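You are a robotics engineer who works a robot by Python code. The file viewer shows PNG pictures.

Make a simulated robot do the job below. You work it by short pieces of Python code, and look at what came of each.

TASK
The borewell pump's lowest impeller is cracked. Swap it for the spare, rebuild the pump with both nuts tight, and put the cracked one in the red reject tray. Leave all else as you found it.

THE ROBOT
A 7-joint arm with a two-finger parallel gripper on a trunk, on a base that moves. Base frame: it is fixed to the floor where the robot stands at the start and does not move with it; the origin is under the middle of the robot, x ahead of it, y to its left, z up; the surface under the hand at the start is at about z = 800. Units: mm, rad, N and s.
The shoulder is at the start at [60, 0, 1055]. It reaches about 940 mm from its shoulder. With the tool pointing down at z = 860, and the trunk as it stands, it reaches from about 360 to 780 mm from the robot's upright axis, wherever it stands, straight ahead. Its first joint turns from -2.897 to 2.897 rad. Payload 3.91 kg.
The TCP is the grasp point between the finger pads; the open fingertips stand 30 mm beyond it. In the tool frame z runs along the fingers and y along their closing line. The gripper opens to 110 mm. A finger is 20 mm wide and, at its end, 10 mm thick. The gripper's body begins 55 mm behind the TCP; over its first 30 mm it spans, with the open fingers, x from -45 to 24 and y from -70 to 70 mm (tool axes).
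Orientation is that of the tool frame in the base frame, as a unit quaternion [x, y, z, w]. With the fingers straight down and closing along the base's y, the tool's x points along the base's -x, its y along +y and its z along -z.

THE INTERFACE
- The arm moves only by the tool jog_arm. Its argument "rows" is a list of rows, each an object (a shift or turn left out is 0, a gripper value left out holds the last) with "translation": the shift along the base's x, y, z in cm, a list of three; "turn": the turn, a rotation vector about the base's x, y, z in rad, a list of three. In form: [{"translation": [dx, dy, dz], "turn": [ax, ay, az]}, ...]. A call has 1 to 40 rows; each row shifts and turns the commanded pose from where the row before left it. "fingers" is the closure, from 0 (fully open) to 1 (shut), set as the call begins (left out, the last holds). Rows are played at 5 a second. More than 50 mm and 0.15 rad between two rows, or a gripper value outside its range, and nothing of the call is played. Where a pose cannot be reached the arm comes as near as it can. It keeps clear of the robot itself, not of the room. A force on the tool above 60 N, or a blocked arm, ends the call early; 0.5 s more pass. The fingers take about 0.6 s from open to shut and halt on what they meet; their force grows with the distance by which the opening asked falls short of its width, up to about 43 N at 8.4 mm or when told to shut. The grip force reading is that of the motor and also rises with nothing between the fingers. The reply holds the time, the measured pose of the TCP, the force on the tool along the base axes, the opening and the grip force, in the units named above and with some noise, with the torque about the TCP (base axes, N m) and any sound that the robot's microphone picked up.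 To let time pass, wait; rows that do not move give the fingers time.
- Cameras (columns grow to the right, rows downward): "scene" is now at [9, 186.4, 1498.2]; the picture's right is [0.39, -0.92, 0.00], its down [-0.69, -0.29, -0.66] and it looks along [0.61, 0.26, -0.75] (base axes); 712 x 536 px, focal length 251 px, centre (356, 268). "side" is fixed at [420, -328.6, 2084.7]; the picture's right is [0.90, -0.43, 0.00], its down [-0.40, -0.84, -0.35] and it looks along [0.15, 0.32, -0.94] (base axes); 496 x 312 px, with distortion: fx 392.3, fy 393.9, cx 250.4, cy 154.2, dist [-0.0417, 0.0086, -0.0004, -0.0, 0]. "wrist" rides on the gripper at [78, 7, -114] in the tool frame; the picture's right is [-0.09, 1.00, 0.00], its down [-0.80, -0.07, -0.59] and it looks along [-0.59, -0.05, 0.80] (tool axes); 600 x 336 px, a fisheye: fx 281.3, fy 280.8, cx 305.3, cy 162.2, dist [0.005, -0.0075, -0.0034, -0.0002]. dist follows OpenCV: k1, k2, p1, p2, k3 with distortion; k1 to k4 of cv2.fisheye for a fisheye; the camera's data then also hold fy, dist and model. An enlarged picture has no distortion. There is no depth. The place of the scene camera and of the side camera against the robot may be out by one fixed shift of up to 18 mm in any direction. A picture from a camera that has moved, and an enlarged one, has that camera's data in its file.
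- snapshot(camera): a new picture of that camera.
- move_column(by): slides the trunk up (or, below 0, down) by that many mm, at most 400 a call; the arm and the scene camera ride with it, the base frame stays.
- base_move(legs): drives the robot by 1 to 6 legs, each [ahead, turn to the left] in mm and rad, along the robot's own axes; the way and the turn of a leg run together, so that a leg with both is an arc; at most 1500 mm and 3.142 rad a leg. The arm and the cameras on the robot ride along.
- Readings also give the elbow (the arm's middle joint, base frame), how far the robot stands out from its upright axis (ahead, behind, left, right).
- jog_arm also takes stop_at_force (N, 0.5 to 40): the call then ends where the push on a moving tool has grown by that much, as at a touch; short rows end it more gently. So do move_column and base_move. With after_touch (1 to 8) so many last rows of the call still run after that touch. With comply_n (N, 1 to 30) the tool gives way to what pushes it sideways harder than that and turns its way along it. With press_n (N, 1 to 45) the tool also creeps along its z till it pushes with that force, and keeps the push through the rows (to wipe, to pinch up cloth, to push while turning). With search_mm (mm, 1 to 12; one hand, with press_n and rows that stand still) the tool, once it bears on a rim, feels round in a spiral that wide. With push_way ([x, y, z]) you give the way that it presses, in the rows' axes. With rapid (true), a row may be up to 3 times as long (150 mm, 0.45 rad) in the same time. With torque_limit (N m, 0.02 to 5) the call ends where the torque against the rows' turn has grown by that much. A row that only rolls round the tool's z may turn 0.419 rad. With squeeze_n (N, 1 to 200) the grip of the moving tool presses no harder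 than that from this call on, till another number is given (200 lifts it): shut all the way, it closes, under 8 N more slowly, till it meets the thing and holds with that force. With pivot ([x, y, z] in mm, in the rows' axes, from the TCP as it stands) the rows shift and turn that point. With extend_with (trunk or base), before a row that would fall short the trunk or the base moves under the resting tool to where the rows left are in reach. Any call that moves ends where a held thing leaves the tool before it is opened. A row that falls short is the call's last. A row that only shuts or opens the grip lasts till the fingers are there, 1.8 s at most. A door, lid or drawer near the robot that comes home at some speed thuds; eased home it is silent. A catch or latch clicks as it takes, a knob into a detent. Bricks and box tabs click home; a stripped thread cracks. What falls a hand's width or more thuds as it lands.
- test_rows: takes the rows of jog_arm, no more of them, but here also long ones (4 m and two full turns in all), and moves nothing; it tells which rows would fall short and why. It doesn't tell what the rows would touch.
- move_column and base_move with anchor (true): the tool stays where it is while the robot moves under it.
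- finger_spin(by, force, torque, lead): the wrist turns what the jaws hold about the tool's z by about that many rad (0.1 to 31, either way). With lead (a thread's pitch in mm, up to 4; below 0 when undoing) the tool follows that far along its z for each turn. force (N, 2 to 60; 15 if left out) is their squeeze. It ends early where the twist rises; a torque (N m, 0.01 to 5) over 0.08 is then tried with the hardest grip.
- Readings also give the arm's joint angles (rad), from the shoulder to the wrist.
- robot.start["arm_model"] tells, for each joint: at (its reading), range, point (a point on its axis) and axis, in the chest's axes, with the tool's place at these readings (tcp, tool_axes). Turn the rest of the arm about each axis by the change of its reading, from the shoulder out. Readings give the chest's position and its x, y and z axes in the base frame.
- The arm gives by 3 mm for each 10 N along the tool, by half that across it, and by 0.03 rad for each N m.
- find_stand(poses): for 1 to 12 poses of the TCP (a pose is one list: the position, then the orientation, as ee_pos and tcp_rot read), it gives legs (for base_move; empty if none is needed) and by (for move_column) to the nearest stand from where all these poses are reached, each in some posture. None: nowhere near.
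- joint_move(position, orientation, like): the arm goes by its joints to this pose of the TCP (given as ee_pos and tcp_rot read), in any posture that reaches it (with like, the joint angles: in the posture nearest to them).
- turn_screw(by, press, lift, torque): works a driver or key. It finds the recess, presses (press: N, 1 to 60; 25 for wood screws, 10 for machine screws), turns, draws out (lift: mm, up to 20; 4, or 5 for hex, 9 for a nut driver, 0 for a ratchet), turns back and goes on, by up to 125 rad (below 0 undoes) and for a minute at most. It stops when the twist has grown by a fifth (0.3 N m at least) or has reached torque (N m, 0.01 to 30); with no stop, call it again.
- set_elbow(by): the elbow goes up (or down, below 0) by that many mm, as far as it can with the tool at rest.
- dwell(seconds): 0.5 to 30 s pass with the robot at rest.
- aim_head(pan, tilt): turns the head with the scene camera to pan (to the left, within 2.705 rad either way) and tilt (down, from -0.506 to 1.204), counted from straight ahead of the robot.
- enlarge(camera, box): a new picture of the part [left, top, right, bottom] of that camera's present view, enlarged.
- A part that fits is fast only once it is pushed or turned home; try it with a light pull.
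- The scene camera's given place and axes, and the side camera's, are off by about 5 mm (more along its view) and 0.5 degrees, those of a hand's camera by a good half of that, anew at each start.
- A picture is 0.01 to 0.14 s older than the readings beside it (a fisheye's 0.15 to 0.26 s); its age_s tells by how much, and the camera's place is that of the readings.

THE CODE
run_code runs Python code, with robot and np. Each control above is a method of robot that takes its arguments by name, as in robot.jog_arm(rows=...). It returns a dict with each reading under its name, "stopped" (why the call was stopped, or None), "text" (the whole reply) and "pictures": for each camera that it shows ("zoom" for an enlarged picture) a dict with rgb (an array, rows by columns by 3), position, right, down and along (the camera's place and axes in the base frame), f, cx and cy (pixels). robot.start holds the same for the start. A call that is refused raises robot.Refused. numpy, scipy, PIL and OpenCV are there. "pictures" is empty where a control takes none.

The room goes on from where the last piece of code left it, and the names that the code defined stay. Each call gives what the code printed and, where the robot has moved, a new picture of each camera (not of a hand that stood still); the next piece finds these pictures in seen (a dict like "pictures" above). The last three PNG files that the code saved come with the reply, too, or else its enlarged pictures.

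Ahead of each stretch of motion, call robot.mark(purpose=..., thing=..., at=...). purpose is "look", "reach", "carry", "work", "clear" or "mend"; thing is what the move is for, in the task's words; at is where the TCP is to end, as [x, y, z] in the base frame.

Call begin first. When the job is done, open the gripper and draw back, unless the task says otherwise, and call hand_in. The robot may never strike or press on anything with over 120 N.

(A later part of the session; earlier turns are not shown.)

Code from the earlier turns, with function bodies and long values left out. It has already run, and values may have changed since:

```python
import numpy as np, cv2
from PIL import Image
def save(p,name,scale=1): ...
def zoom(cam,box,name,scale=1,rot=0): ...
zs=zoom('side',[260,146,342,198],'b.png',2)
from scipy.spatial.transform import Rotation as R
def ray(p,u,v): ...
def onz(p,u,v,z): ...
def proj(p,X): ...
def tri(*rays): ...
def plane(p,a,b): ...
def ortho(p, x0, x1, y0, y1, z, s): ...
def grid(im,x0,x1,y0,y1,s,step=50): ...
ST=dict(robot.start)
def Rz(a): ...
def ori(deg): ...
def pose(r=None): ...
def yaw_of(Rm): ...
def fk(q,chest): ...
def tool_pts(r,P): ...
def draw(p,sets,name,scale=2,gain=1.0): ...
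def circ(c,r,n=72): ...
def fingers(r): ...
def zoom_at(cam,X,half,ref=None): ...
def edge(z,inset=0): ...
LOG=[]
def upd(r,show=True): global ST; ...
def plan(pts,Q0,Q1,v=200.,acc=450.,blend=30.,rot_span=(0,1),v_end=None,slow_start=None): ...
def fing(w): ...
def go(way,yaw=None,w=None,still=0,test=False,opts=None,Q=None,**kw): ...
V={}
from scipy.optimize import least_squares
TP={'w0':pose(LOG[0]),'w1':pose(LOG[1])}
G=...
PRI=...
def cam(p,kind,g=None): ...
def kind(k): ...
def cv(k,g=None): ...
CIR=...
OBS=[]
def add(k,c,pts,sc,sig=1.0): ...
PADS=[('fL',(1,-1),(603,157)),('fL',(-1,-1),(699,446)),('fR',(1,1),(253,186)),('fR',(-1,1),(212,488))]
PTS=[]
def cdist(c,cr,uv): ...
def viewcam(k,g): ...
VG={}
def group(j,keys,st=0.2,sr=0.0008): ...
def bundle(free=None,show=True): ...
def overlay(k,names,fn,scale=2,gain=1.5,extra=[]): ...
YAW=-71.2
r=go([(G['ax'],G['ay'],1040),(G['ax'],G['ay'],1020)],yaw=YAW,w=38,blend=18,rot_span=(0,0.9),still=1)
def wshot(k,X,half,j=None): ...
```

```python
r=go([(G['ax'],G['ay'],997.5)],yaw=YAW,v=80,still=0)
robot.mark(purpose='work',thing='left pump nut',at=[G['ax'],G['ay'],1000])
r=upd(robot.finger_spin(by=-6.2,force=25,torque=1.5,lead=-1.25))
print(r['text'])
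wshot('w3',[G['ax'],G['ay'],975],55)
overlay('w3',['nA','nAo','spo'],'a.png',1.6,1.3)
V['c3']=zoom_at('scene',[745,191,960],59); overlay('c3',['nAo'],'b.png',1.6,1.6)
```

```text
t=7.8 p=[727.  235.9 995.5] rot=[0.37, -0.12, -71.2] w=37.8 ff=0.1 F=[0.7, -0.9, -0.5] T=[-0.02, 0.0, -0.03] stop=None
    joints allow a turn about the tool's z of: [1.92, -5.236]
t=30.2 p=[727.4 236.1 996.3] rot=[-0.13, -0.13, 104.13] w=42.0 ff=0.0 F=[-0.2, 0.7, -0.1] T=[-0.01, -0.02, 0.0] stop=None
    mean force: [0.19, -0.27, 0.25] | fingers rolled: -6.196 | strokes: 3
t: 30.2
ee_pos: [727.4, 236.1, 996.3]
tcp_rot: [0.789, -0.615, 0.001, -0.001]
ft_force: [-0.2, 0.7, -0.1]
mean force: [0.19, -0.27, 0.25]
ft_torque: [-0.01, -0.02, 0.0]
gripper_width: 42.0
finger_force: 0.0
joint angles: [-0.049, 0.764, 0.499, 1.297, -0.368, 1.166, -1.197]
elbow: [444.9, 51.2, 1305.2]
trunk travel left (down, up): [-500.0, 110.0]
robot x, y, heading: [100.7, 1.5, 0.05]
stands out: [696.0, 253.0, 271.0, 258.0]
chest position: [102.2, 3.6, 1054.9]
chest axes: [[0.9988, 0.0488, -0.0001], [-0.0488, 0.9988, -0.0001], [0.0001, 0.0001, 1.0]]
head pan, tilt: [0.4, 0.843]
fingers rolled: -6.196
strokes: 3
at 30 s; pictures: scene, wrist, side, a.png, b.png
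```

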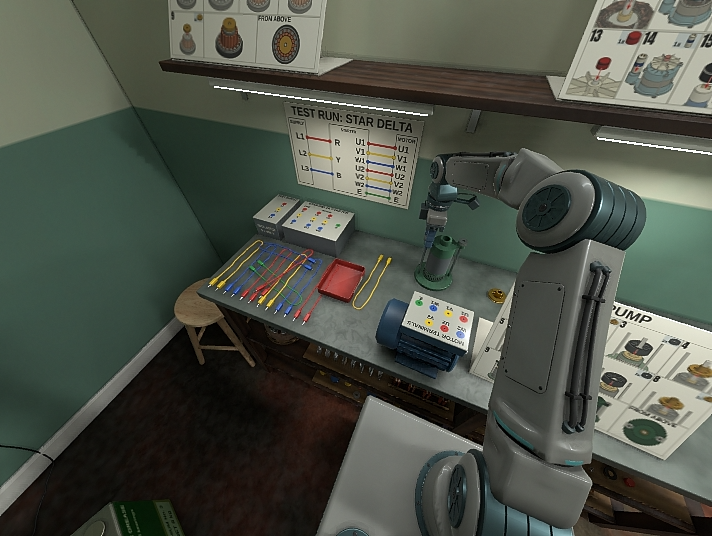

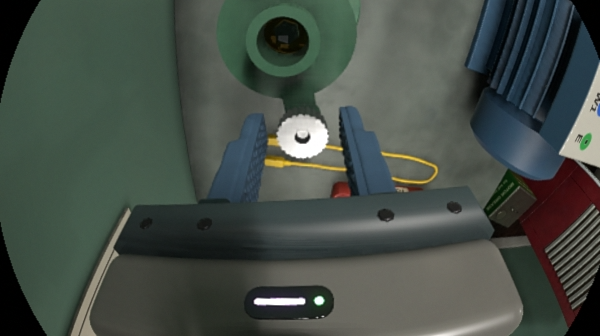

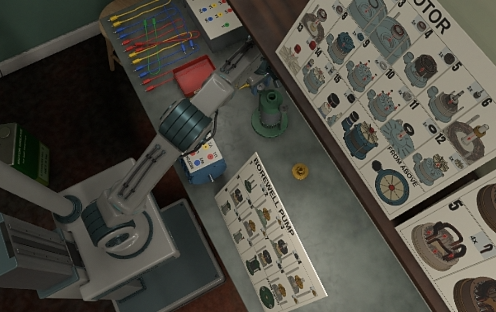

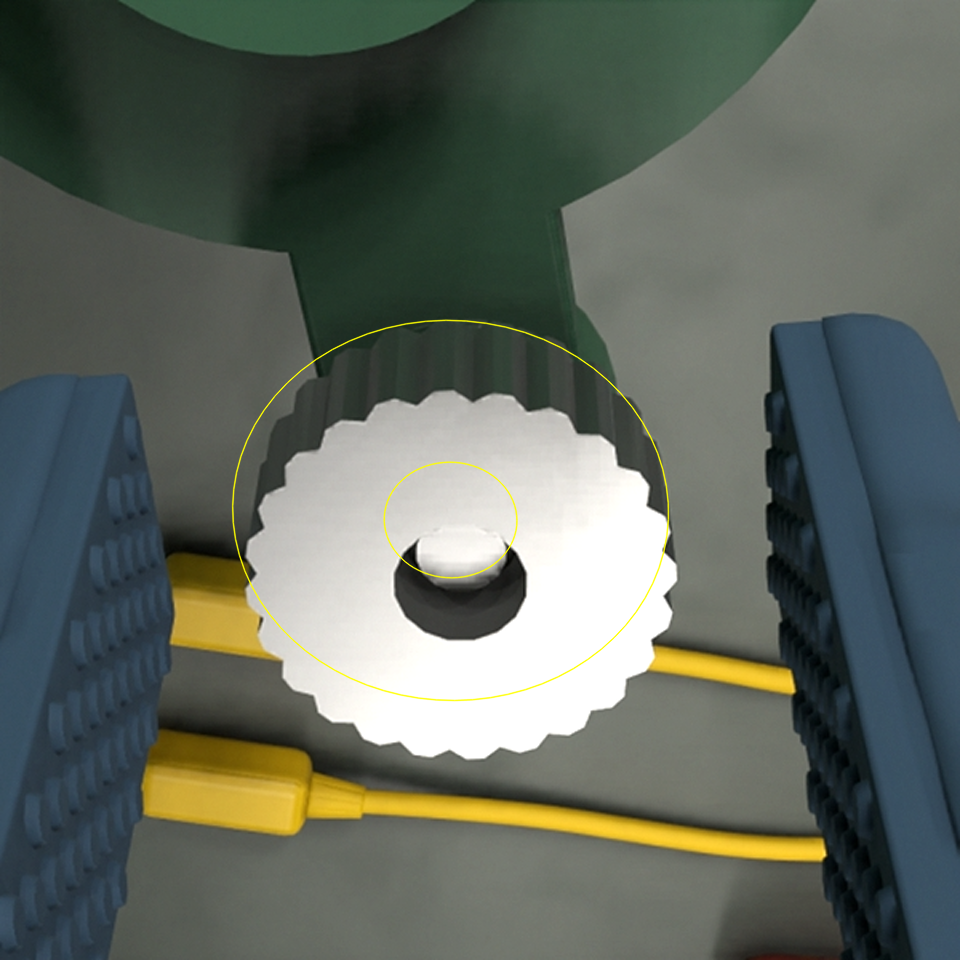

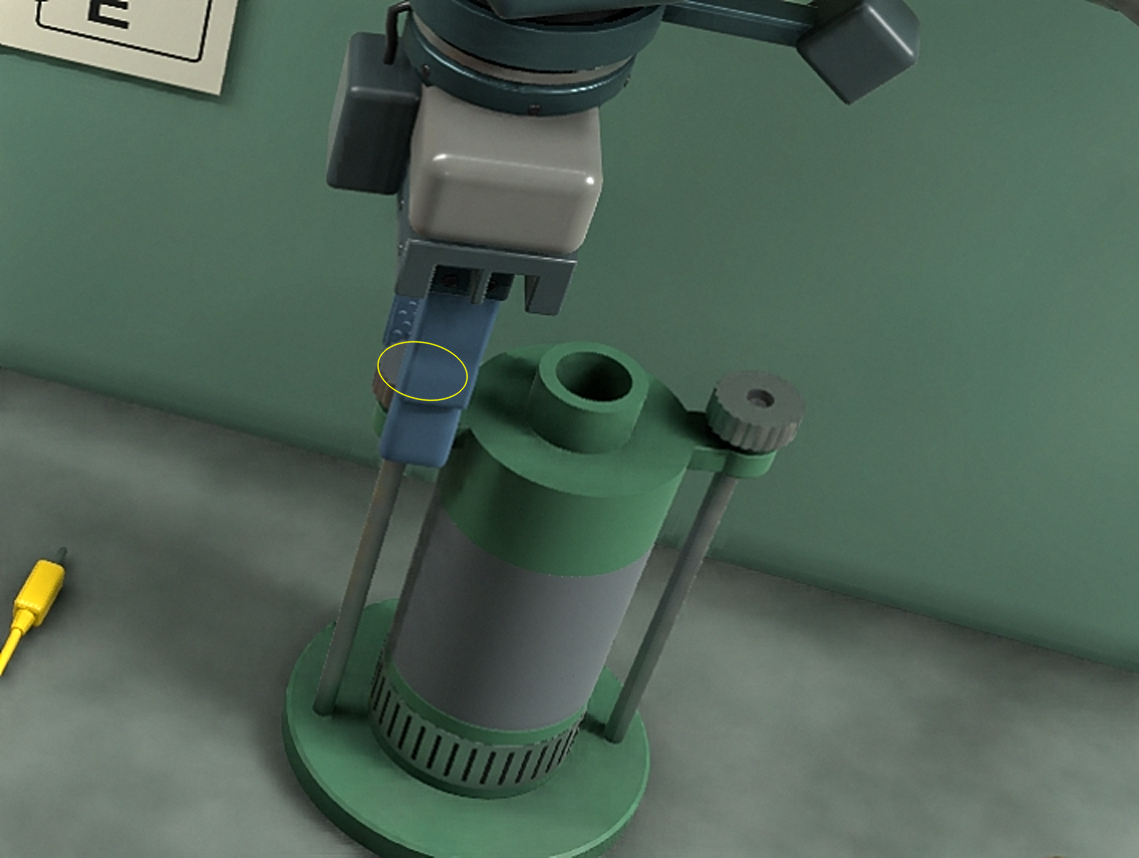

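```python
V['w3b']=robot.enlarge(camera='wrist',box=[205,0,375,170])['pictures']['zoom']; TP['w3b']=pose(); group(3,['w3','w3b'])
overlay('w3b',['nA','spo','spi','ht','spb'],'a.png',2,1.5,fingers(ST))
overlay('c3',['nAo','spo'],'b.png',1.6,1.6,fingers(ST))
V['s3']=zoom_at('side',[735,211,970],42); overlay('s3',['nA','nB','ht'],'c.png',2.4,1.6,fingers(ST))
for l in LOG:
    t,Q,pts=fk(l['joint angles'],np.zeros(3)); A=np.array(l['chest axes']).T
    print(np.array(l['chest position'])+A@t-l['ee_pos'], np.round(np.degrees((R.from_matrix(A)*Q*R.from_quat(l['tcp_rot']).inv()).as_rotvec()),2).tolist())
for k in ('w1','w2','w3'):
    p,Q=TP[k]; print(k,Q.inv().apply(V[k]['position']-p),np.round(Q.inv().apply(V[k]['along']),4).tolist())
```

```text
[ 0.7 -1.  -0.9] [0.03, -0.01, -0.09]
[ 0.4  0.3 -1.2] [-0.06, 0.15, -0.07]
[-0.3  1.7 -1. ] [0.09, 0.02, 0.01]
[0.5 0.6 0.1] [-0.03, 0.06, 0.04]
[0.4 1.5 1. ] [0.12, -0.06, 0.08]
w1 [  78.7    6.6 -112.2] [-0.5918, -0.052, 0.8044]
w2 [  78.7    7.  -112.5] [-0.5911, -0.0517, 0.805]
w3 [  77.     6.4 -114.1] [-0.5926, -0.0522, 0.8037]
at 30 s; pictures: a.png, b.png, c.png
```

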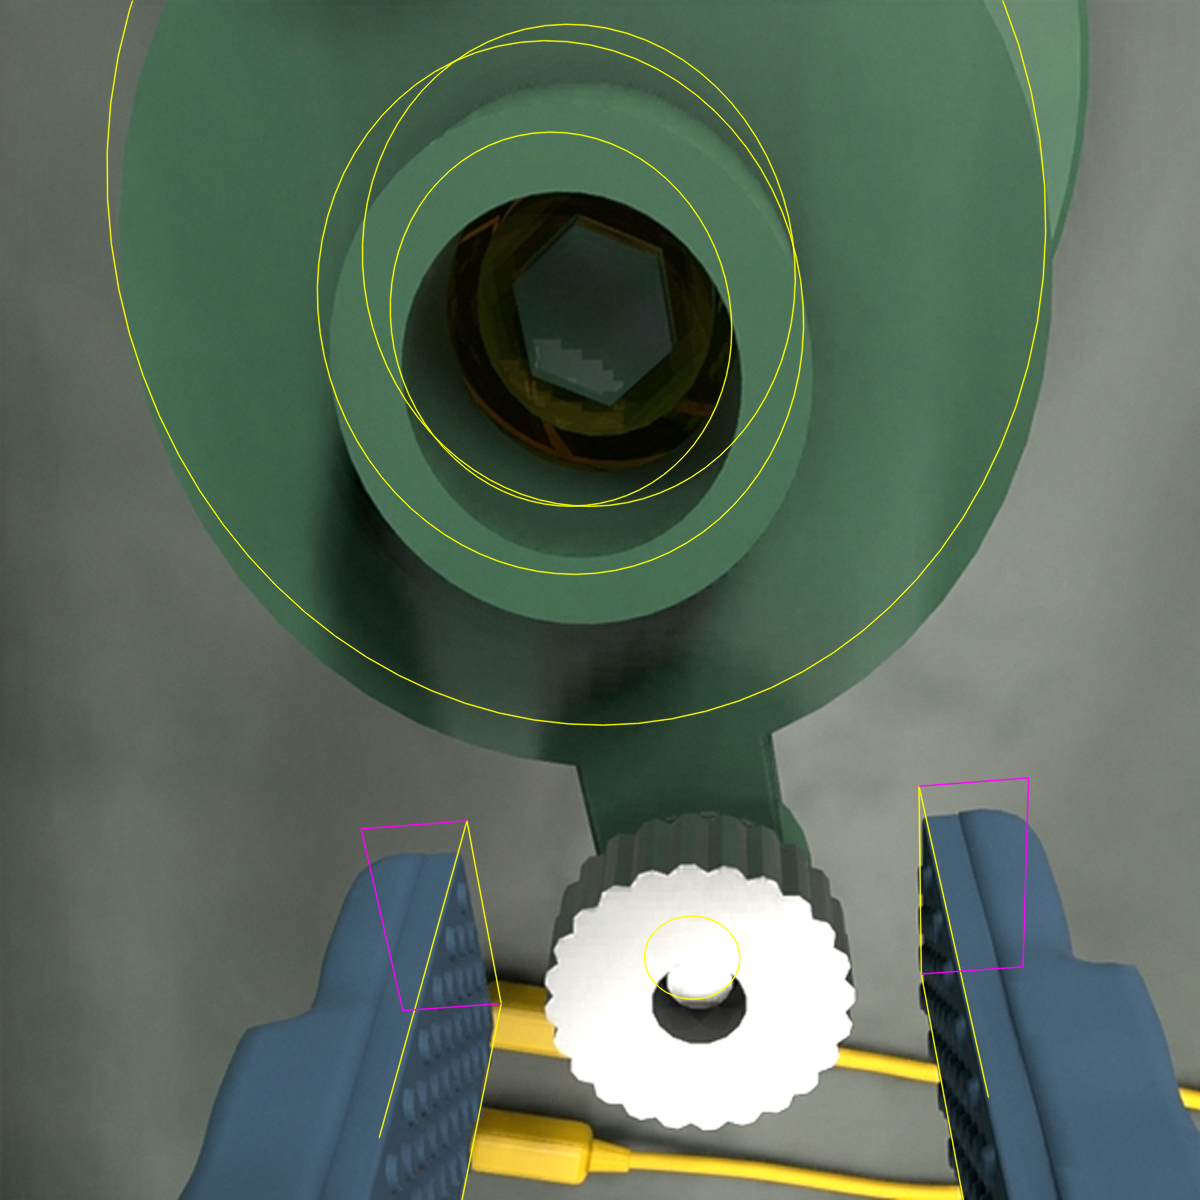

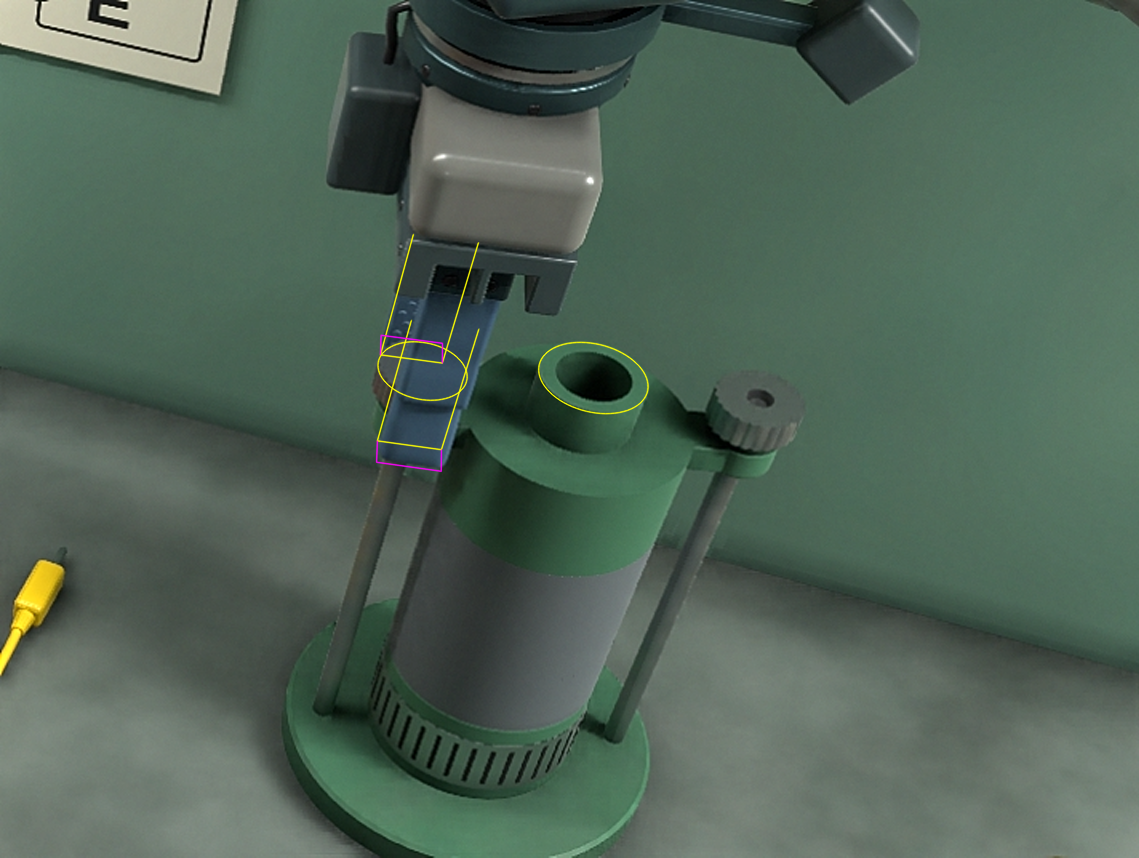

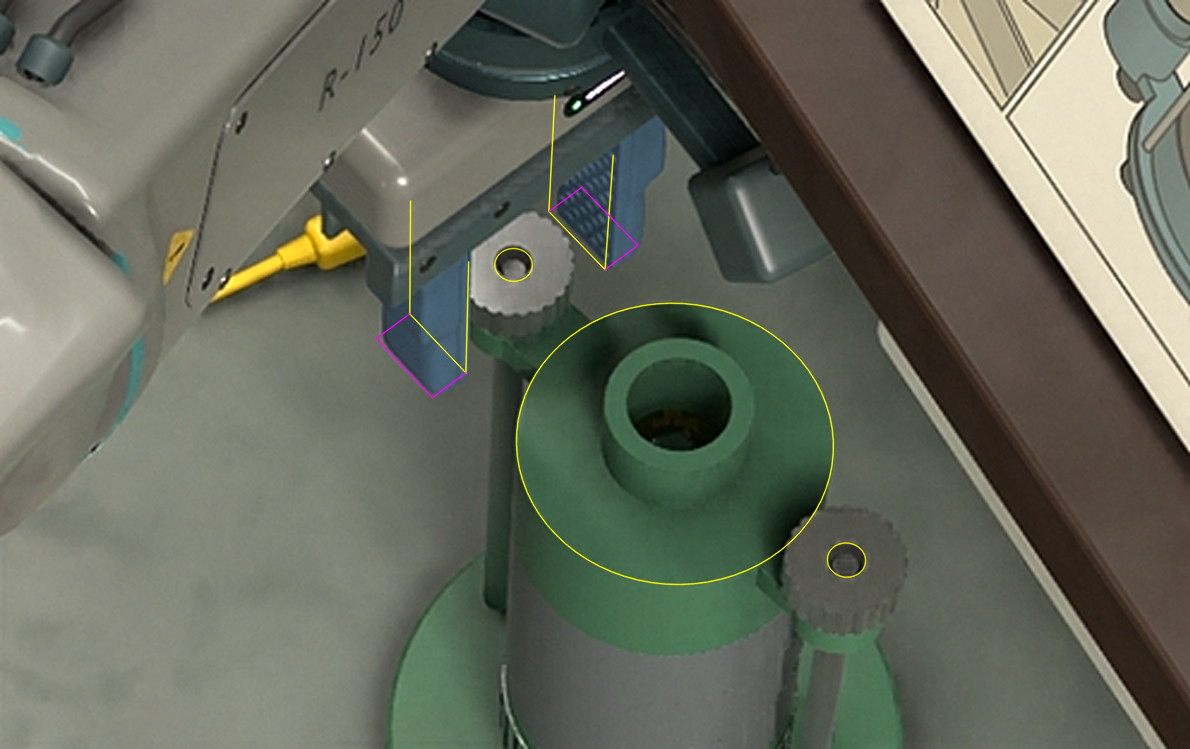

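```python
for i in range(5):
    r=robot.snapshot(camera='wrist'); w=r['pictures']['wrist']
    print([k for k in r if k!='pictures'], w['position'].tolist(), w['along'].tolist(), w['right'].tolist())
print(r['text'])
print(V['w3']['position'],V['w3b']['position'],seen['wrist']['position'])
w=robot.start['pictures']['wrist']; p,Q=pose(robot.start); print(Q.inv().apply(w['position']-p))
```

```text
['stopped', 'text', 'taken'] [739.7, 159.8, 1110.4] [-0.0918, 0.5877, -0.8038] [-0.9872, -0.1592, -0.0036]
['stopped', 'text', 'taken'] [739.7, 159.8, 1110.4] [-0.0918, 0.5877, -0.8038] [-0.9872, -0.1592, -0.0036]
['stopped', 'text', 'taken'] [739.7, 159.8, 1110.4] [-0.0918, 0.5877, -0.8038] [-0.9872, -0.1592, -0.0036]
['stopped', 'text', 'taken'] [739.7, 159.8, 1110.4] [-0.0918, 0.5877, -0.8038] [-0.9872, -0.1592, -0.0036]
['stopped', 'text', 'taken'] [739.7, 159.8, 1110.4] [-0.0918, 0.5877, -0.8038] [-0.9872, -0.1592, -0.0036]
taken
[ 739.7  159.8 1110.4] [ 739.7  159.8 1110.4] [ 739.7  159.8 1110.4]
[  78.3    8.6 -113.6]
at 30 s; pictures: none, as the robot has not moved
```

```python
def camB(w):
    B=np.stack([w['right'],w['down'],w['along']],1).astype(float); U,_,Vt=np.linalg.svd(B); return R.from_matrix(U@Vt)
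REL=[(robot.start,robot.start['pictures']['wrist']),(LOG[0],V['w0']),(LOG[1],V['w1']),(LOG[2],V['w2']),(LOG[4],V['w3'])]
REL=[({'ee_pos':a['ee_pos'],'tcp_rot':a['tcp_rot']},{k:b[k] for k in ('position','right','down','along')}) for a,b in REL]
def mount():
    off=[];rot=[]
    for r,w in REL:
        p,Q=pose(r); off.append(Q.inv().apply(w['position']-p)); rot.append((Q.inv()*camB(w)).as_quat())
    return np.mean(off,0),R.from_quat(rot).mean(),np.std(off,0)
OFF,MR,sd=mount(); print(OFF,sd)
OFF=np.array([78.,7.,-113.7])
def tcp_from(w):
    Q=camB(w)*MR.inv(); return np.array(w['position'])-Q.apply(OFF),Q
for k in TP: TP[k]=tcp_from(V[k])
for i,(r,w) in enumerate(REL):
    p,Q=tcp_from(w); print(p,np.round(yaw_of(Q),2).tolist(),r['ee_pos'])
add('w3b','spi',[(402,372),(741,380),(565,191),(580,557)],2); add('w3b','spo',[(330,350),(813,380),(585,623)],2); add('w3b','ht',[(120,210),(1052,300),(578,765),(772,734),(300,650)],2)
G['znA']=980.4
CIR['nA3']=lambda g:((g['ax'],g['ay'],g['znA']),g['rh']); CIR['nAo3']=lambda g:((g['ax'],g['ay'],g['znA']),g['rn'])
add('w3b','nA3',[(652,1003),(747,1001),(699,1043)],2); add('w3b','nAo3',[(545,990),(855,992),(695,864),(705,1131)],2)
for j in (1,2,3): group(j,[],0.08,0.0002)
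group(0,[],0.1,0.0002)
s=bundle()
print([round(G[f'j{j}_{i}'],2) for j in range(4) for i in range(3)])
overlay('w3b',['nA3','nAo3','spo','spi','ht','spb'],'a.png',2,1.5)
```

```text
[  78.3    6.9 -112.8] [0.6 0.9 0.9]
[337.6 240.9 949.4] [0.03, 0.08, -0.01] [338.1, 239.3, 949.6]
[ 610.9  163.7 1039.5] [0.01, 0.11, 0.03] [611.5, 164.6, 1041.5]
[ 703.5  195.7 1039.8] [-0.02, -0.02, 2.78] [704.1, 196.1, 1041.3]
[ 728.2  236.1 1019.1] [-0.2, 0.13, -71.2] [728.4, 235.4, 1020.4]
[727.7 237.4 996.8] [-0.09, -0.24, 104.19] [727.4, 236.1, 996.3]
rms 2.56 px=745.4±0.3 py=187.5±0.2 ax=727.7±0.1 ay=236.7±0.2 bx=762.8±0.6 by=138.1±0.4 zn=979.3±0.9 rh=4.2±0.1 zsp=982.3±0.9 rsi=11.8±0.1 rso=16.8±0.1 zht=964.9±0.9 rb=36.1±0.2 zhb=929.6±1.1 zsb=852.6±1.3 zpl=813.5±1.6 rpl=64.9±0.3 zt=803.4±1.7 sx=758.3±1.4 sy=-27.0±1.0 zsd=808.8±1.6 rsd=27.7±0.2 rse=16.8±0.1 padw=9.7±0.3 padz=29.9±0.5 w0=-0.3±0.4 w1=-1.5±0.6 w2=0.6±0.7 w3=-3.7±2.3 w4=13.3±2.9 w5=-15.4±4.0 c0=6.5±4.6 c1=3.6±4.6 c2=11.3±3.7 c3=2.4±5.3 c4=1.5±5.5 c5=-8.4±5.4 s0=8.4±5.2 s1=5.8±5.4 s2=6.4±5.3 s3=3.3±4.1 s4=-2.7±3.6 s5=-12.2±5.0 rn=13.9±0.1 zk=969.6±1.0 znA=981.3±0.9
[-0.2, 0.1, -0.07, 2.24, 1.23, 0.07, -0.05, -0.07, 0.03, 0.02, -0.14, -0.05]
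at 30 s; pictures: a.png
```

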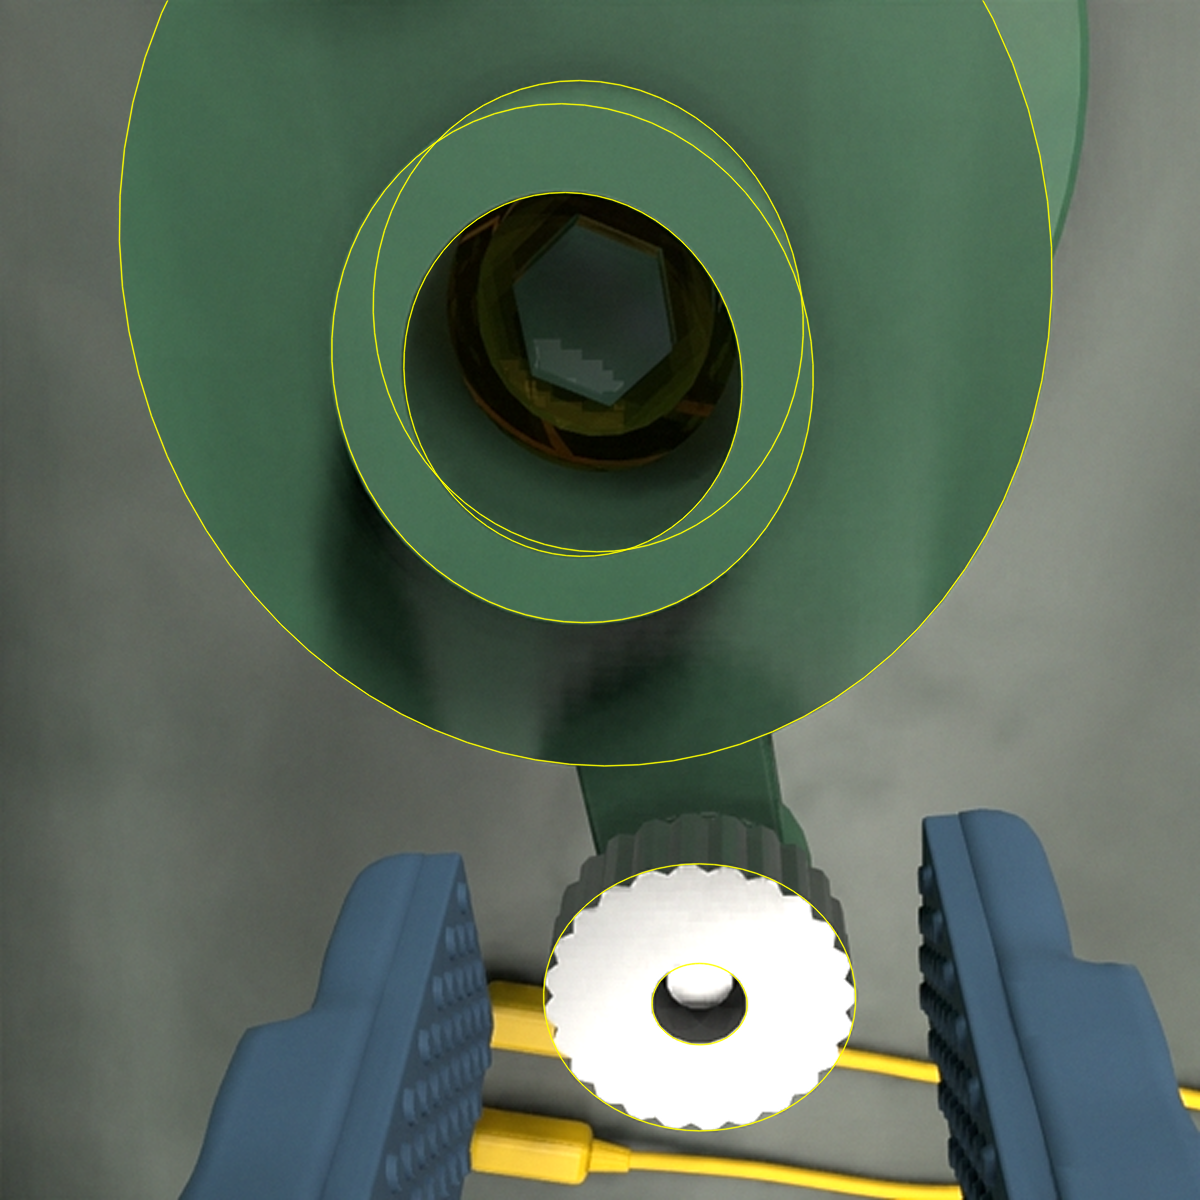

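```python
def patch(p,kind_,cx,cy,z,half,s=8):
    return ortho(cam(p,kind_),cx-half,cx+half,cy-half,cy+half,z,s)
a=patch(V['s0'],'s',G['ax'],G['ay'],979,20,12); b=patch(V['s3'],'s',G['ax'],G['ay'],979,20,12)
a2=patch(V['s0'],'s',G['bx'],G['by'],979,20,12); b2=patch(V['s3'],'s',G['bx'],G['by'],979,20,12)
def shift(a,b,box):
    t=cv2.cvtColor(a,cv2.COLOR_RGB2GRAY)[box[0]:box[1],box[2]:box[3]]; m=cv2.matchTemplate(cv2.cvtColor(b,cv2.COLOR_RGB2GRAY),t,cv2.TM_CCOEFF_NORMED)
    _,v,_,l=cv2.minMaxLoc(m); return (l[1]-box[0])/12,(l[0]-box[2])/12,v
print(shift(a,b,(120,420,60,300)),shift(a2,b2,(60,420,60,420)))
Image.fromarray(np.vstack([np.hstack([a,b]),np.hstack([a2,b2])])).save('a.png')
```

```text
(-0.4166666666666667, -0.08333333333333333, 0.5945454835891724) (0.0, 0.16666666666666666, 0.6999134421348572)
at 30 s; pictures: a.png
```

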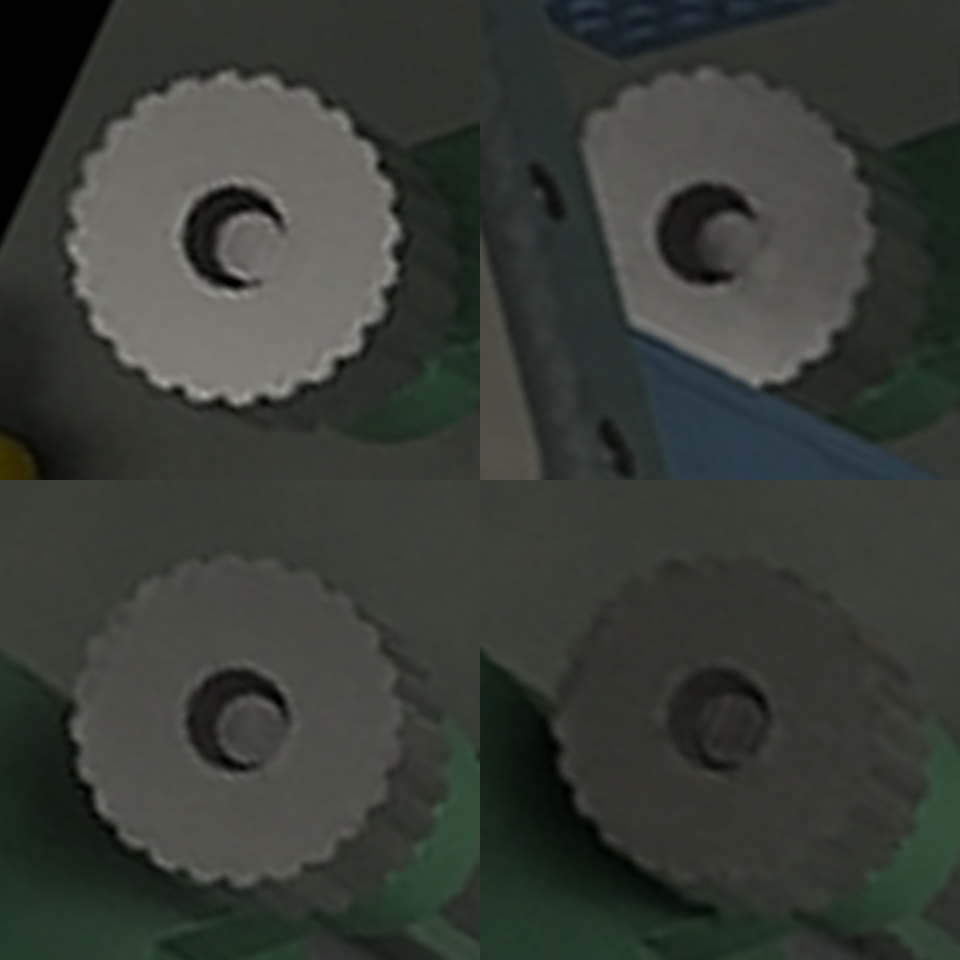

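```python
robot.mark(purpose='work',thing='left pump nut',at=[G['ax'],G['ay'],1004])
r=upd(robot.finger_spin(by=-31,force=15,lead=-1.25))
wshot('w4',[G['ax'],G['ay'],980],55)
overlay('w4',['nA','nAo','spo'],'a.png',1.6,1.3)
V['c4']=zoom_at('scene',[745,191,960],59); overlay('c4',['nAo'],'b.png',1.6,1.6)
print(tcp_from(V['w4'])[0])
```

```text
t=99.8 p=[ 727.4  236.8 1002.2] rot=[0.16, 0.48, -155.51] w=41.8 ff=0.1 F=[0.2, 0.5, 0.3] T=[0.0, 0.0, 0.01] stop=None
    mean force: [-0.16, -0.31, 0.13] | fingers rolled: -17.453 | strokes: 7
[ 726.   237.7 1000.9]
at 100 s; pictures: scene, wrist, side, a.png, b.png
```

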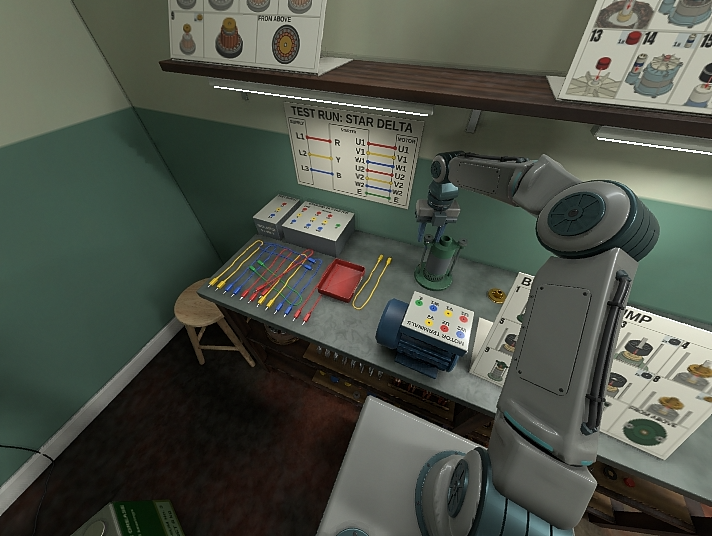

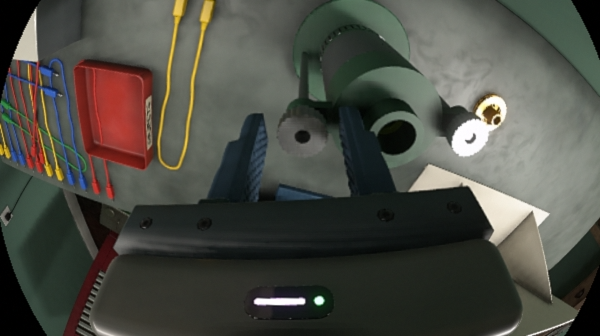

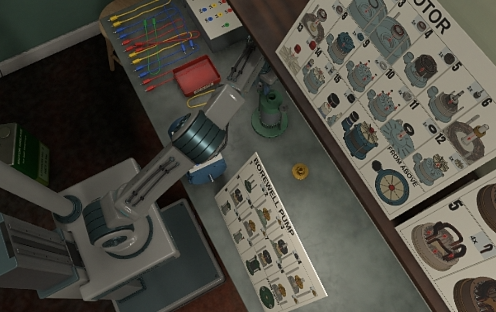

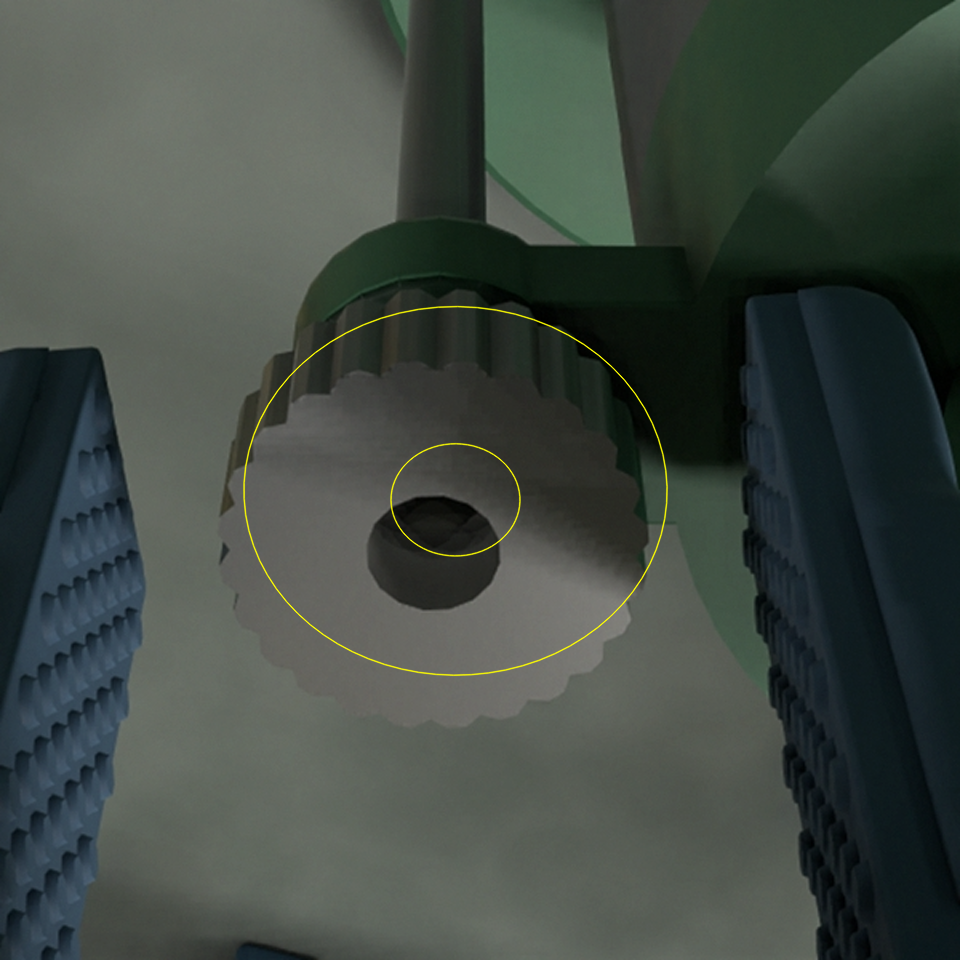

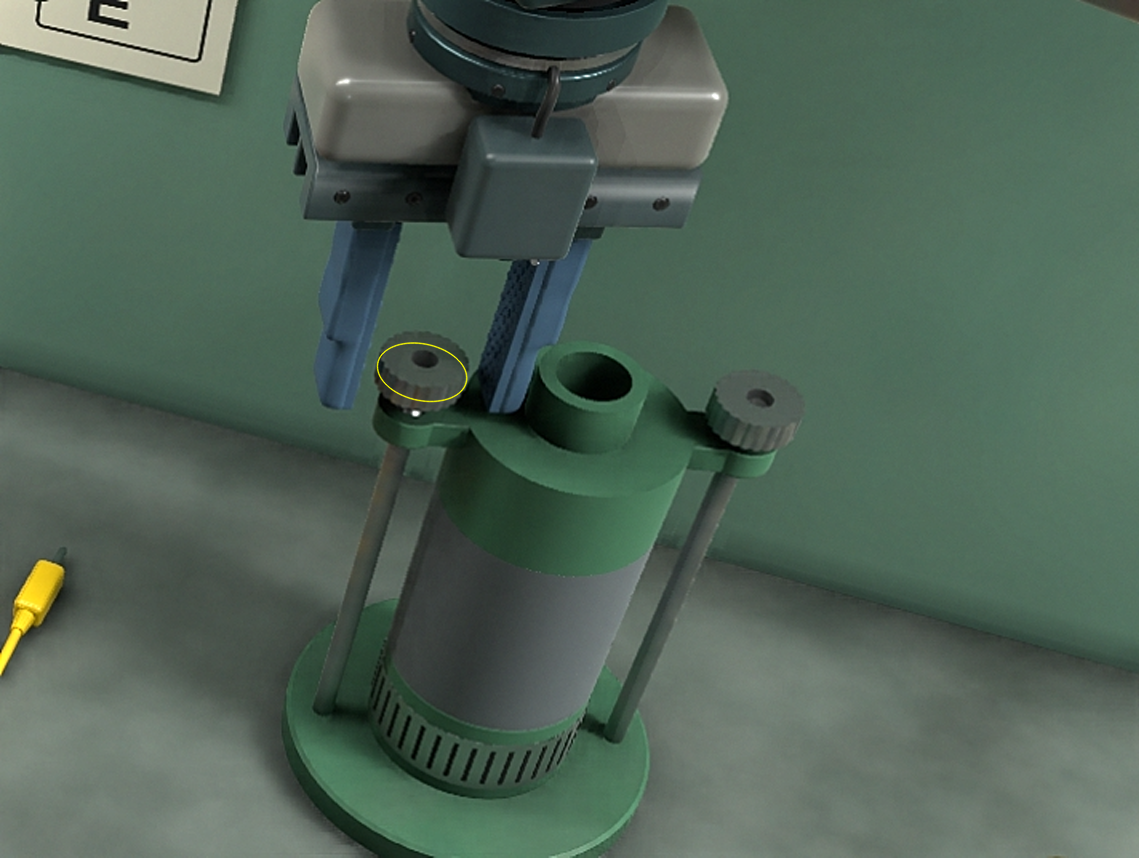

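```python
print(ST['joint angles'],ST['elbow'])
robot.mark(purpose='work',thing='left pump nut',at=[G['ax'],G['ay'],1006])
r=upd(robot.finger_spin(by=-31,force=15,lead=-1.25))
print(ST['joint angles'],ST['elbow'])
wshot('w5',[G['ax'],G['ay'],985],55)
overlay('w5',['nA','nAo','spo'],'a.png',1.6,1.3)
V['c5']=zoom_at('scene',[745,191,960],59); overlay('c5',['nAo'],'b.png',1.6,1.6)
print(tcp_from(V['w5'])[0])
```

```text
[0.087, 0.833, 0.763, 1.29, -0.567, 1.236, -2.831] [459.5, 16.1, 1292.5]
t=116.0 p=[ 729.5  236.4 1006.7] rot=[-0.32, 0.48, -155.04] w=27.3 ff=12.0 F=[-0.2, 0.2, -0.5] T=[0.0, 0.01, -0.01] stop=it has come off its thread and is still held
    fingers rolled: -3.142 | strokes: 2 | stopped: it has come off its thread and is still held
[0.086, 0.826, 0.759, 1.281, -0.557, 1.248, -2.845] [462.7, 22.7, 1294.0]
[ 726.8  236.9 1006.5]
at 116 s; pictures: scene, wrist, side, a.png, b.png
```

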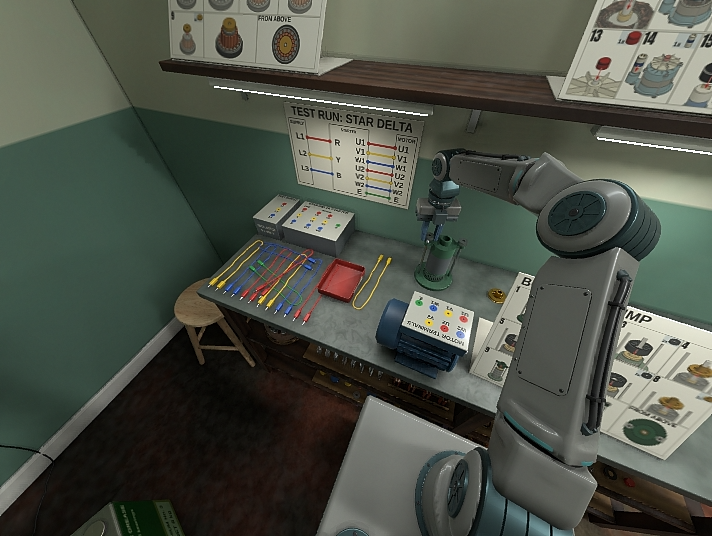

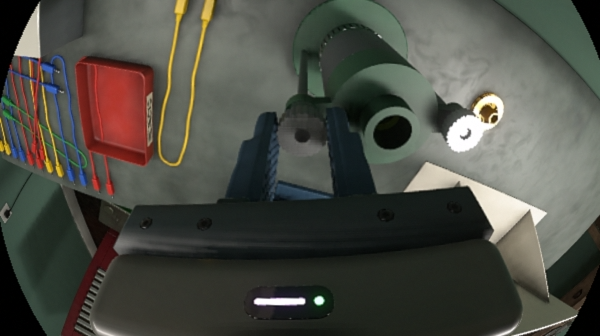

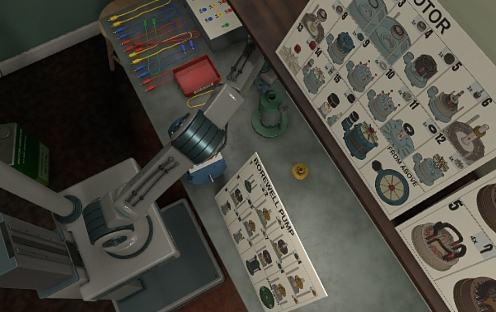

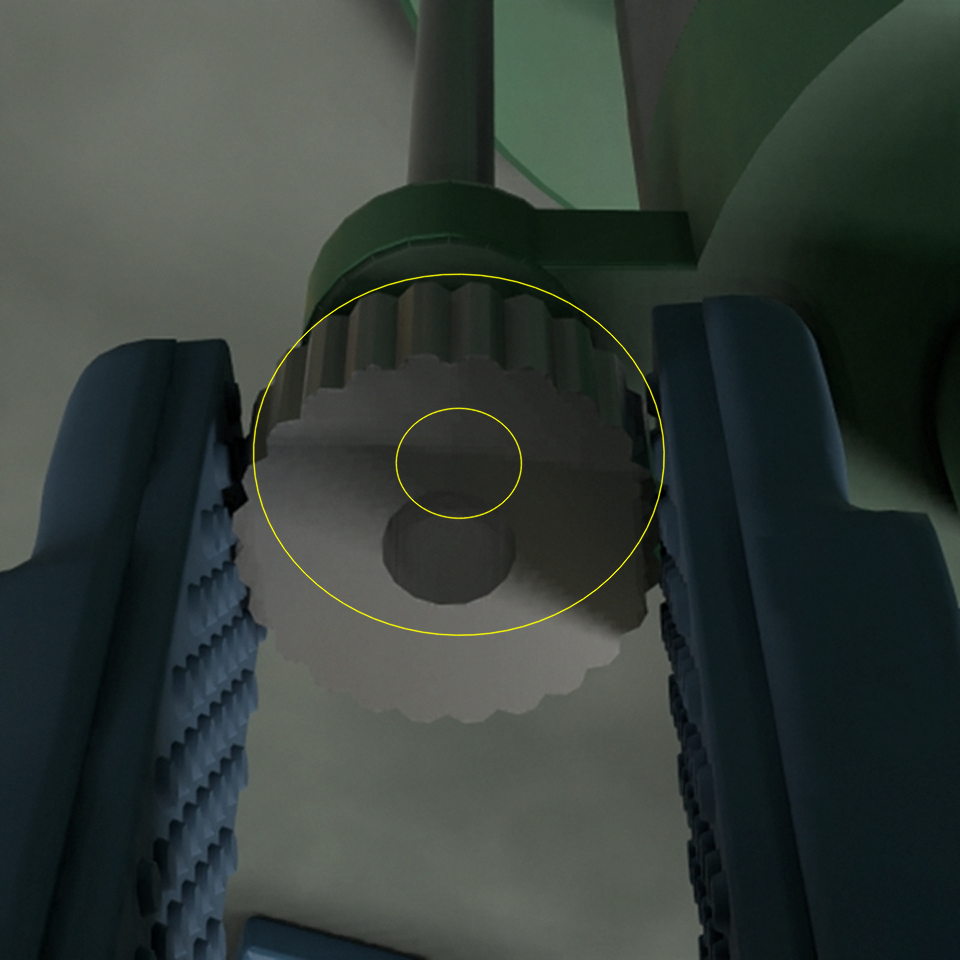

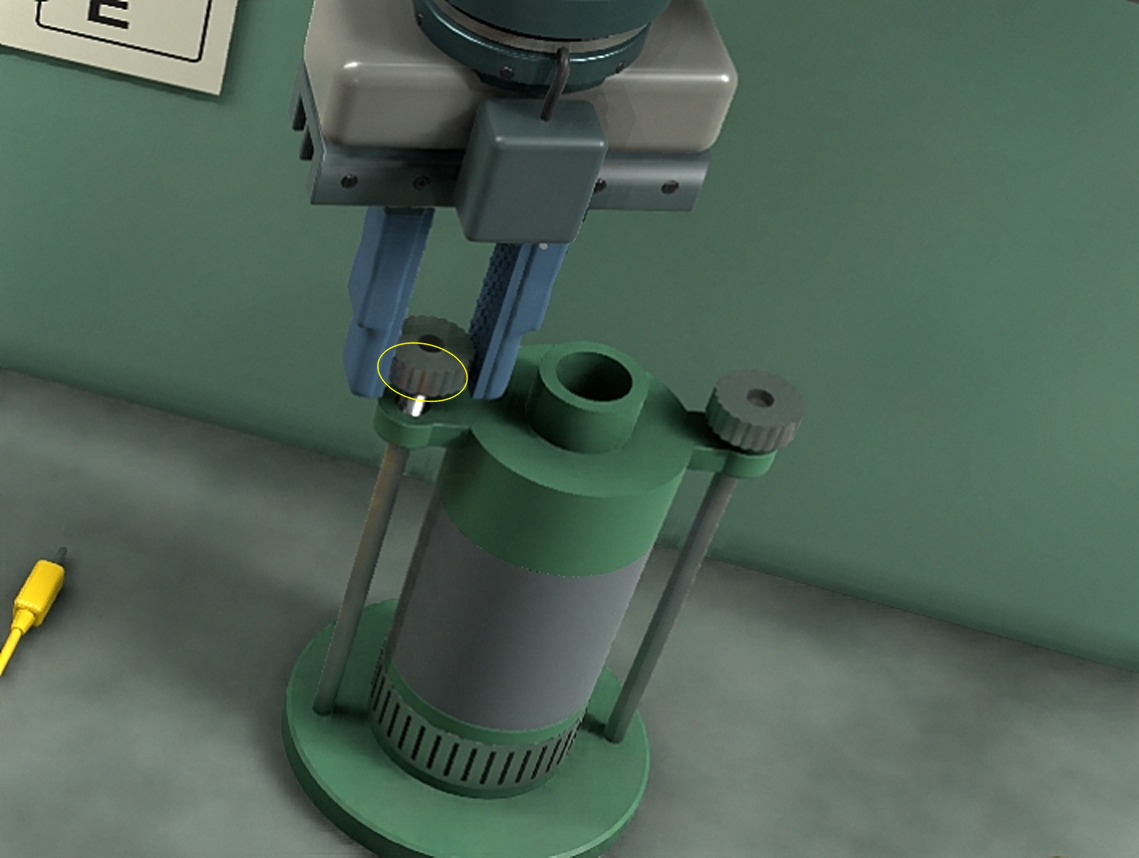

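```python
def tilt(Q):
    z=Q.apply([0,0,1]); return np.degrees(np.array([z[1],-z[0]]))   # lean about base x, y
def yawdeg(Q,near):
    x=Q.apply([1,0,0]); a=np.degrees(np.arctan2(-x[1],-x[0])); return a+360*round((near-a)/360)
E=dict(p=np.array([727.9,236.7,1006.6]),Q=pose()[1],vp=0.3,vr=0.15**2,yaw=205.)
def fuse(p,Q,sp=0.8,sr=0.13):
    k=E['vp']/(E['vp']+sp**2); E['p']=E['p']+k*(p-E['p']); E['vp']*=1-k
    k=E['vr']/(E['vr']+sr**2); E['Q']=R.from_rotvec(k*(Q*E['Q'].inv()).as_rotvec())*E['Q']; E['vr']*=1-k
    E['yaw']=yawdeg(E['Q'],E['yaw'])
fuse(*tcp_from(V['w5']))
def after(r,loose=False):
    upd(r,False)
    if loose or r['stopped']: E['vp']=400.; E['vr']=400.
    w=robot.snapshot(camera='wrist')['pictures']['wrist']
    REL.append(({'ee_pos':r['ee_pos'],'tcp_rot':r['tcp_rot']},{k:w[k] for k in ('position','right','down','along')}))
    pre=E['p'].copy(); a=pose(r); b=tcp_from(w); fuse(*a); fuse(*b)
    print(f"t={r['t']} est={E['p']} yaw={E['yaw']:.2f} tilt={np.round(tilt(E['Q']),2).tolist()} read-pred={a[0]-pre} cam-pred={b[0]-pre} w={r['gripper_width']} ff={r['finger_force']} F={r['ft_force']} T={r['ft_torque']} elbow={r['elbow']}")
    extra=[l for l in r['text'].split('\n') if not l.startswith(('t:','ee_pos','tcp_rot','ft_force','ft_torque','gripper_width','finger_force','joint angles','elbow','trunk travel','robot x','stands out','chest','head pan','joints allow'))]
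    if extra: print('    ',' | '.join(extra))
    return r
import inspect
def plan2(pts,rv,v=200.,acc=450.,blend=30.,rot_span=(0,1),v_end=None,slow_start=None):
    pts=[np.array(p,float) for p in pts]; P=[pts[0]]
    bl=blend if np.ndim(blend) else [blend]*len(pts)
    for i in range(1,len(pts)-1):
        a,b,c=pts[i-1],pts[i],pts[i+1]; la,lc=np.linalg.norm(a-b),np.linalg.norm(c-b)
        ra=min(bl[i-1],la*(0.5 if i>1 else 1)); rc=min(bl[i-1],lc*(0.5 if i<len(pts)-2 else 1))
        s=b+(a-b)/max(la,1e-9)*ra; e=b+(c-b)/max(lc,1e-9)*rc
        for t in np.linspace(0,1,12): P.append((1-t)**2*s+2*t*(1-t)*b+t*t*e)
    P.append(pts[-1]); P=np.array(P)
    d=np.r_[0,np.cumsum(np.linalg.norm(np.diff(P,axis=0),axis=1)+1e-9)]; L=d[-1]; ang=np.linalg.norm(rv)
    N=600; s=np.linspace(0,L,N); X=np.stack([np.interp(s,d,P[:,k]) for k in range(3)],1)
    u=np.clip((np.linspace(0,1,N)-rot_span[0])/(rot_span[1]-rot_span[0]),0,1); fr=0.6*u+0.4*u*u*(3-2*u)
    ds=max(L/(N-1),1e-6); vm=np.full(N,v,float)
    if v_end: vm[s>L-v_end[0]]=v_end[1]
    if slow_start: vm[s<slow_start[0]]=slow_start[1]
    vm=np.minimum(vm,0.72/np.maximum(np.gradient(fr)*ang/ds,1e-9))
    if L>15:
        T=np.gradient(X,axis=0)/ds; k=np.linalg.norm(np.gradient(T,axis=0),axis=1)/ds
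        k=np.convolve(k,np.ones(25)/25,'same'); vm=np.minimum(vm,np.sqrt(acc*1.2/np.maximum(k,1e-9)))
    vm[0]=vm[-1]=min(5.,vm.min())
    for i in range(1,N): vm[i]=min(vm[i],np.sqrt(vm[i-1]**2+2*acc*ds))
    for i in range(N-2,-1,-1): vm[i]=min(vm[i],np.sqrt(vm[i+1]**2+2*acc*ds))
    t=np.r_[0,np.cumsum(2*ds/(vm[1:]+vm[:-1]))]; n=max(1,int(np.ceil(t[-1]/0.2)))
    ts=np.linspace(0,t[-1],n+1)
    return np.stack([np.interp(ts,t,X[:,k]) for k in range(3)],1),np.interp(ts,t,fr)
def mkrows(way,yaw=None,level=True,**kw):
    Q0=E['Q']; y1=E['yaw'] if yaw is None else yaw; dy=np.radians(y1-E['yaw'])
    fix=((Rz(-dy)*ori(y1))*Q0.inv()).as_rotvec() if level else np.zeros(3)
    Xs,fs=plan2([E['p']]+list(way),np.array([0,0,dy])+np.r_[fix[:2],0],**kw)
    Qs=[Rz(dy*f)*R.from_rotvec(fix*f)*Q0 for f in fs]
    rows=[{'translation':[float(a) for a in (Xs[i+1]-Xs[i])/10],'turn':[float(a) for a in (Qs[i+1]*Qs[i].inv()).as_rotvec()]} for i in range(len(fs)-1)]
    return rows,Xs,Qs,y1
def go(way,yaw=None,w=None,still=0,test=False,opts=None,level=True,**kw):
    rows,Xs,Qs,y1=mkrows(way,yaw,level,**kw); rows=rows+[{'translation':[0,0,0]}]*still
    if test:
        print(len(rows),robot.test_rows(rows=rows)['text'])
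        for X,Q in zip(Xs,Qs): print(X,round(yawdeg(Q,y1),0),end=' ; ')
        print(); return rows
    o=dict(opts or {})
    if w is not None: o['fingers']=fing(w)
    r=robot.jog_arm(rows=rows,**o)
    E.update(p=Xs[-1].copy(),Q=Qs[-1],yaw=y1); E['vp']+=0.15**2; E['vr']+=0.03**2
    return after(r,loose=any(k in o for k in ('comply_n','press_n')))
def hold(n,w=None,**o):
    if w is not None: o['fingers']=fing(w)
    return after(robot.jog_arm(rows=[{'translation':[0,0,0]}]*n,**o),loose=any(k in o for k in ('comply_n','press_n')))
print(E['p'],E['yaw'],tilt(E['Q']))
NA=np.array([690.,315.])
wayA=[(E['p'][0],E['p'][1],1030),(NA[0],NA[1],1030),(NA[0],NA[1],846)]
_=go(wayA,yaw=20,test=True,blend=[12,50],rot_span=(0.05,0.85),slow_start=(10,50))
```

```text
[ 727.6  236.8 1006.6] 204.8943515840012 [0.3 0.3]
27 every row is in reach
[ 727.6  236.8 1006.6] -155.0 ; [ 727.6  236.8 1014. ] -155.0 ; [ 726.5  238.9 1026.2] -159.0 ; [ 721.4  249.5 1030. ] 193.0 ; [ 716.6  259.6 1030. ] 185.0 ; [ 712.2  268.7 1030. ] 177.0 ; [ 708.1  277.3 1029.9] 169.0 ; [ 704.2  285.3 1029.1] 161.0 ; [ 700.7  292.8 1026.8] 153.0 ; [ 697.4  299.5 1023.1] 145.0 ; [ 694.8  304.9 1017.7] 137.0 ; [ 692.8  309.1 1011.2] 129.0 ; [ 691.5  312.  1003.9] 121.0 ; [690.6 313.7 996.3] 113.0 ; [690.2 314.7 988.5] 105.0 ; [690.  315.  980.6] 97.0 ; [690.  315.  972.6] 89.0 ; [690.  315.  964.5] 81.0 ; [690.  315.  956.2] 73.0 ; [690.  315.  947.7] 65.0 ; [690.  315.  938.8] 57.0 ; [690.  315.  929.4] 49.0 ; [690.  315.  919.4] 41.0 ; [690.  315.  908.4] 33.0 ; [690.  315.  895.9] 25.0 ; [690.  315.  879.6] 20.0 ; [690.  315.  855.5] 20.0 ; [690. 315. 846.] 20.0 ;
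at 116 s; pictures: scene, wrist, side
```

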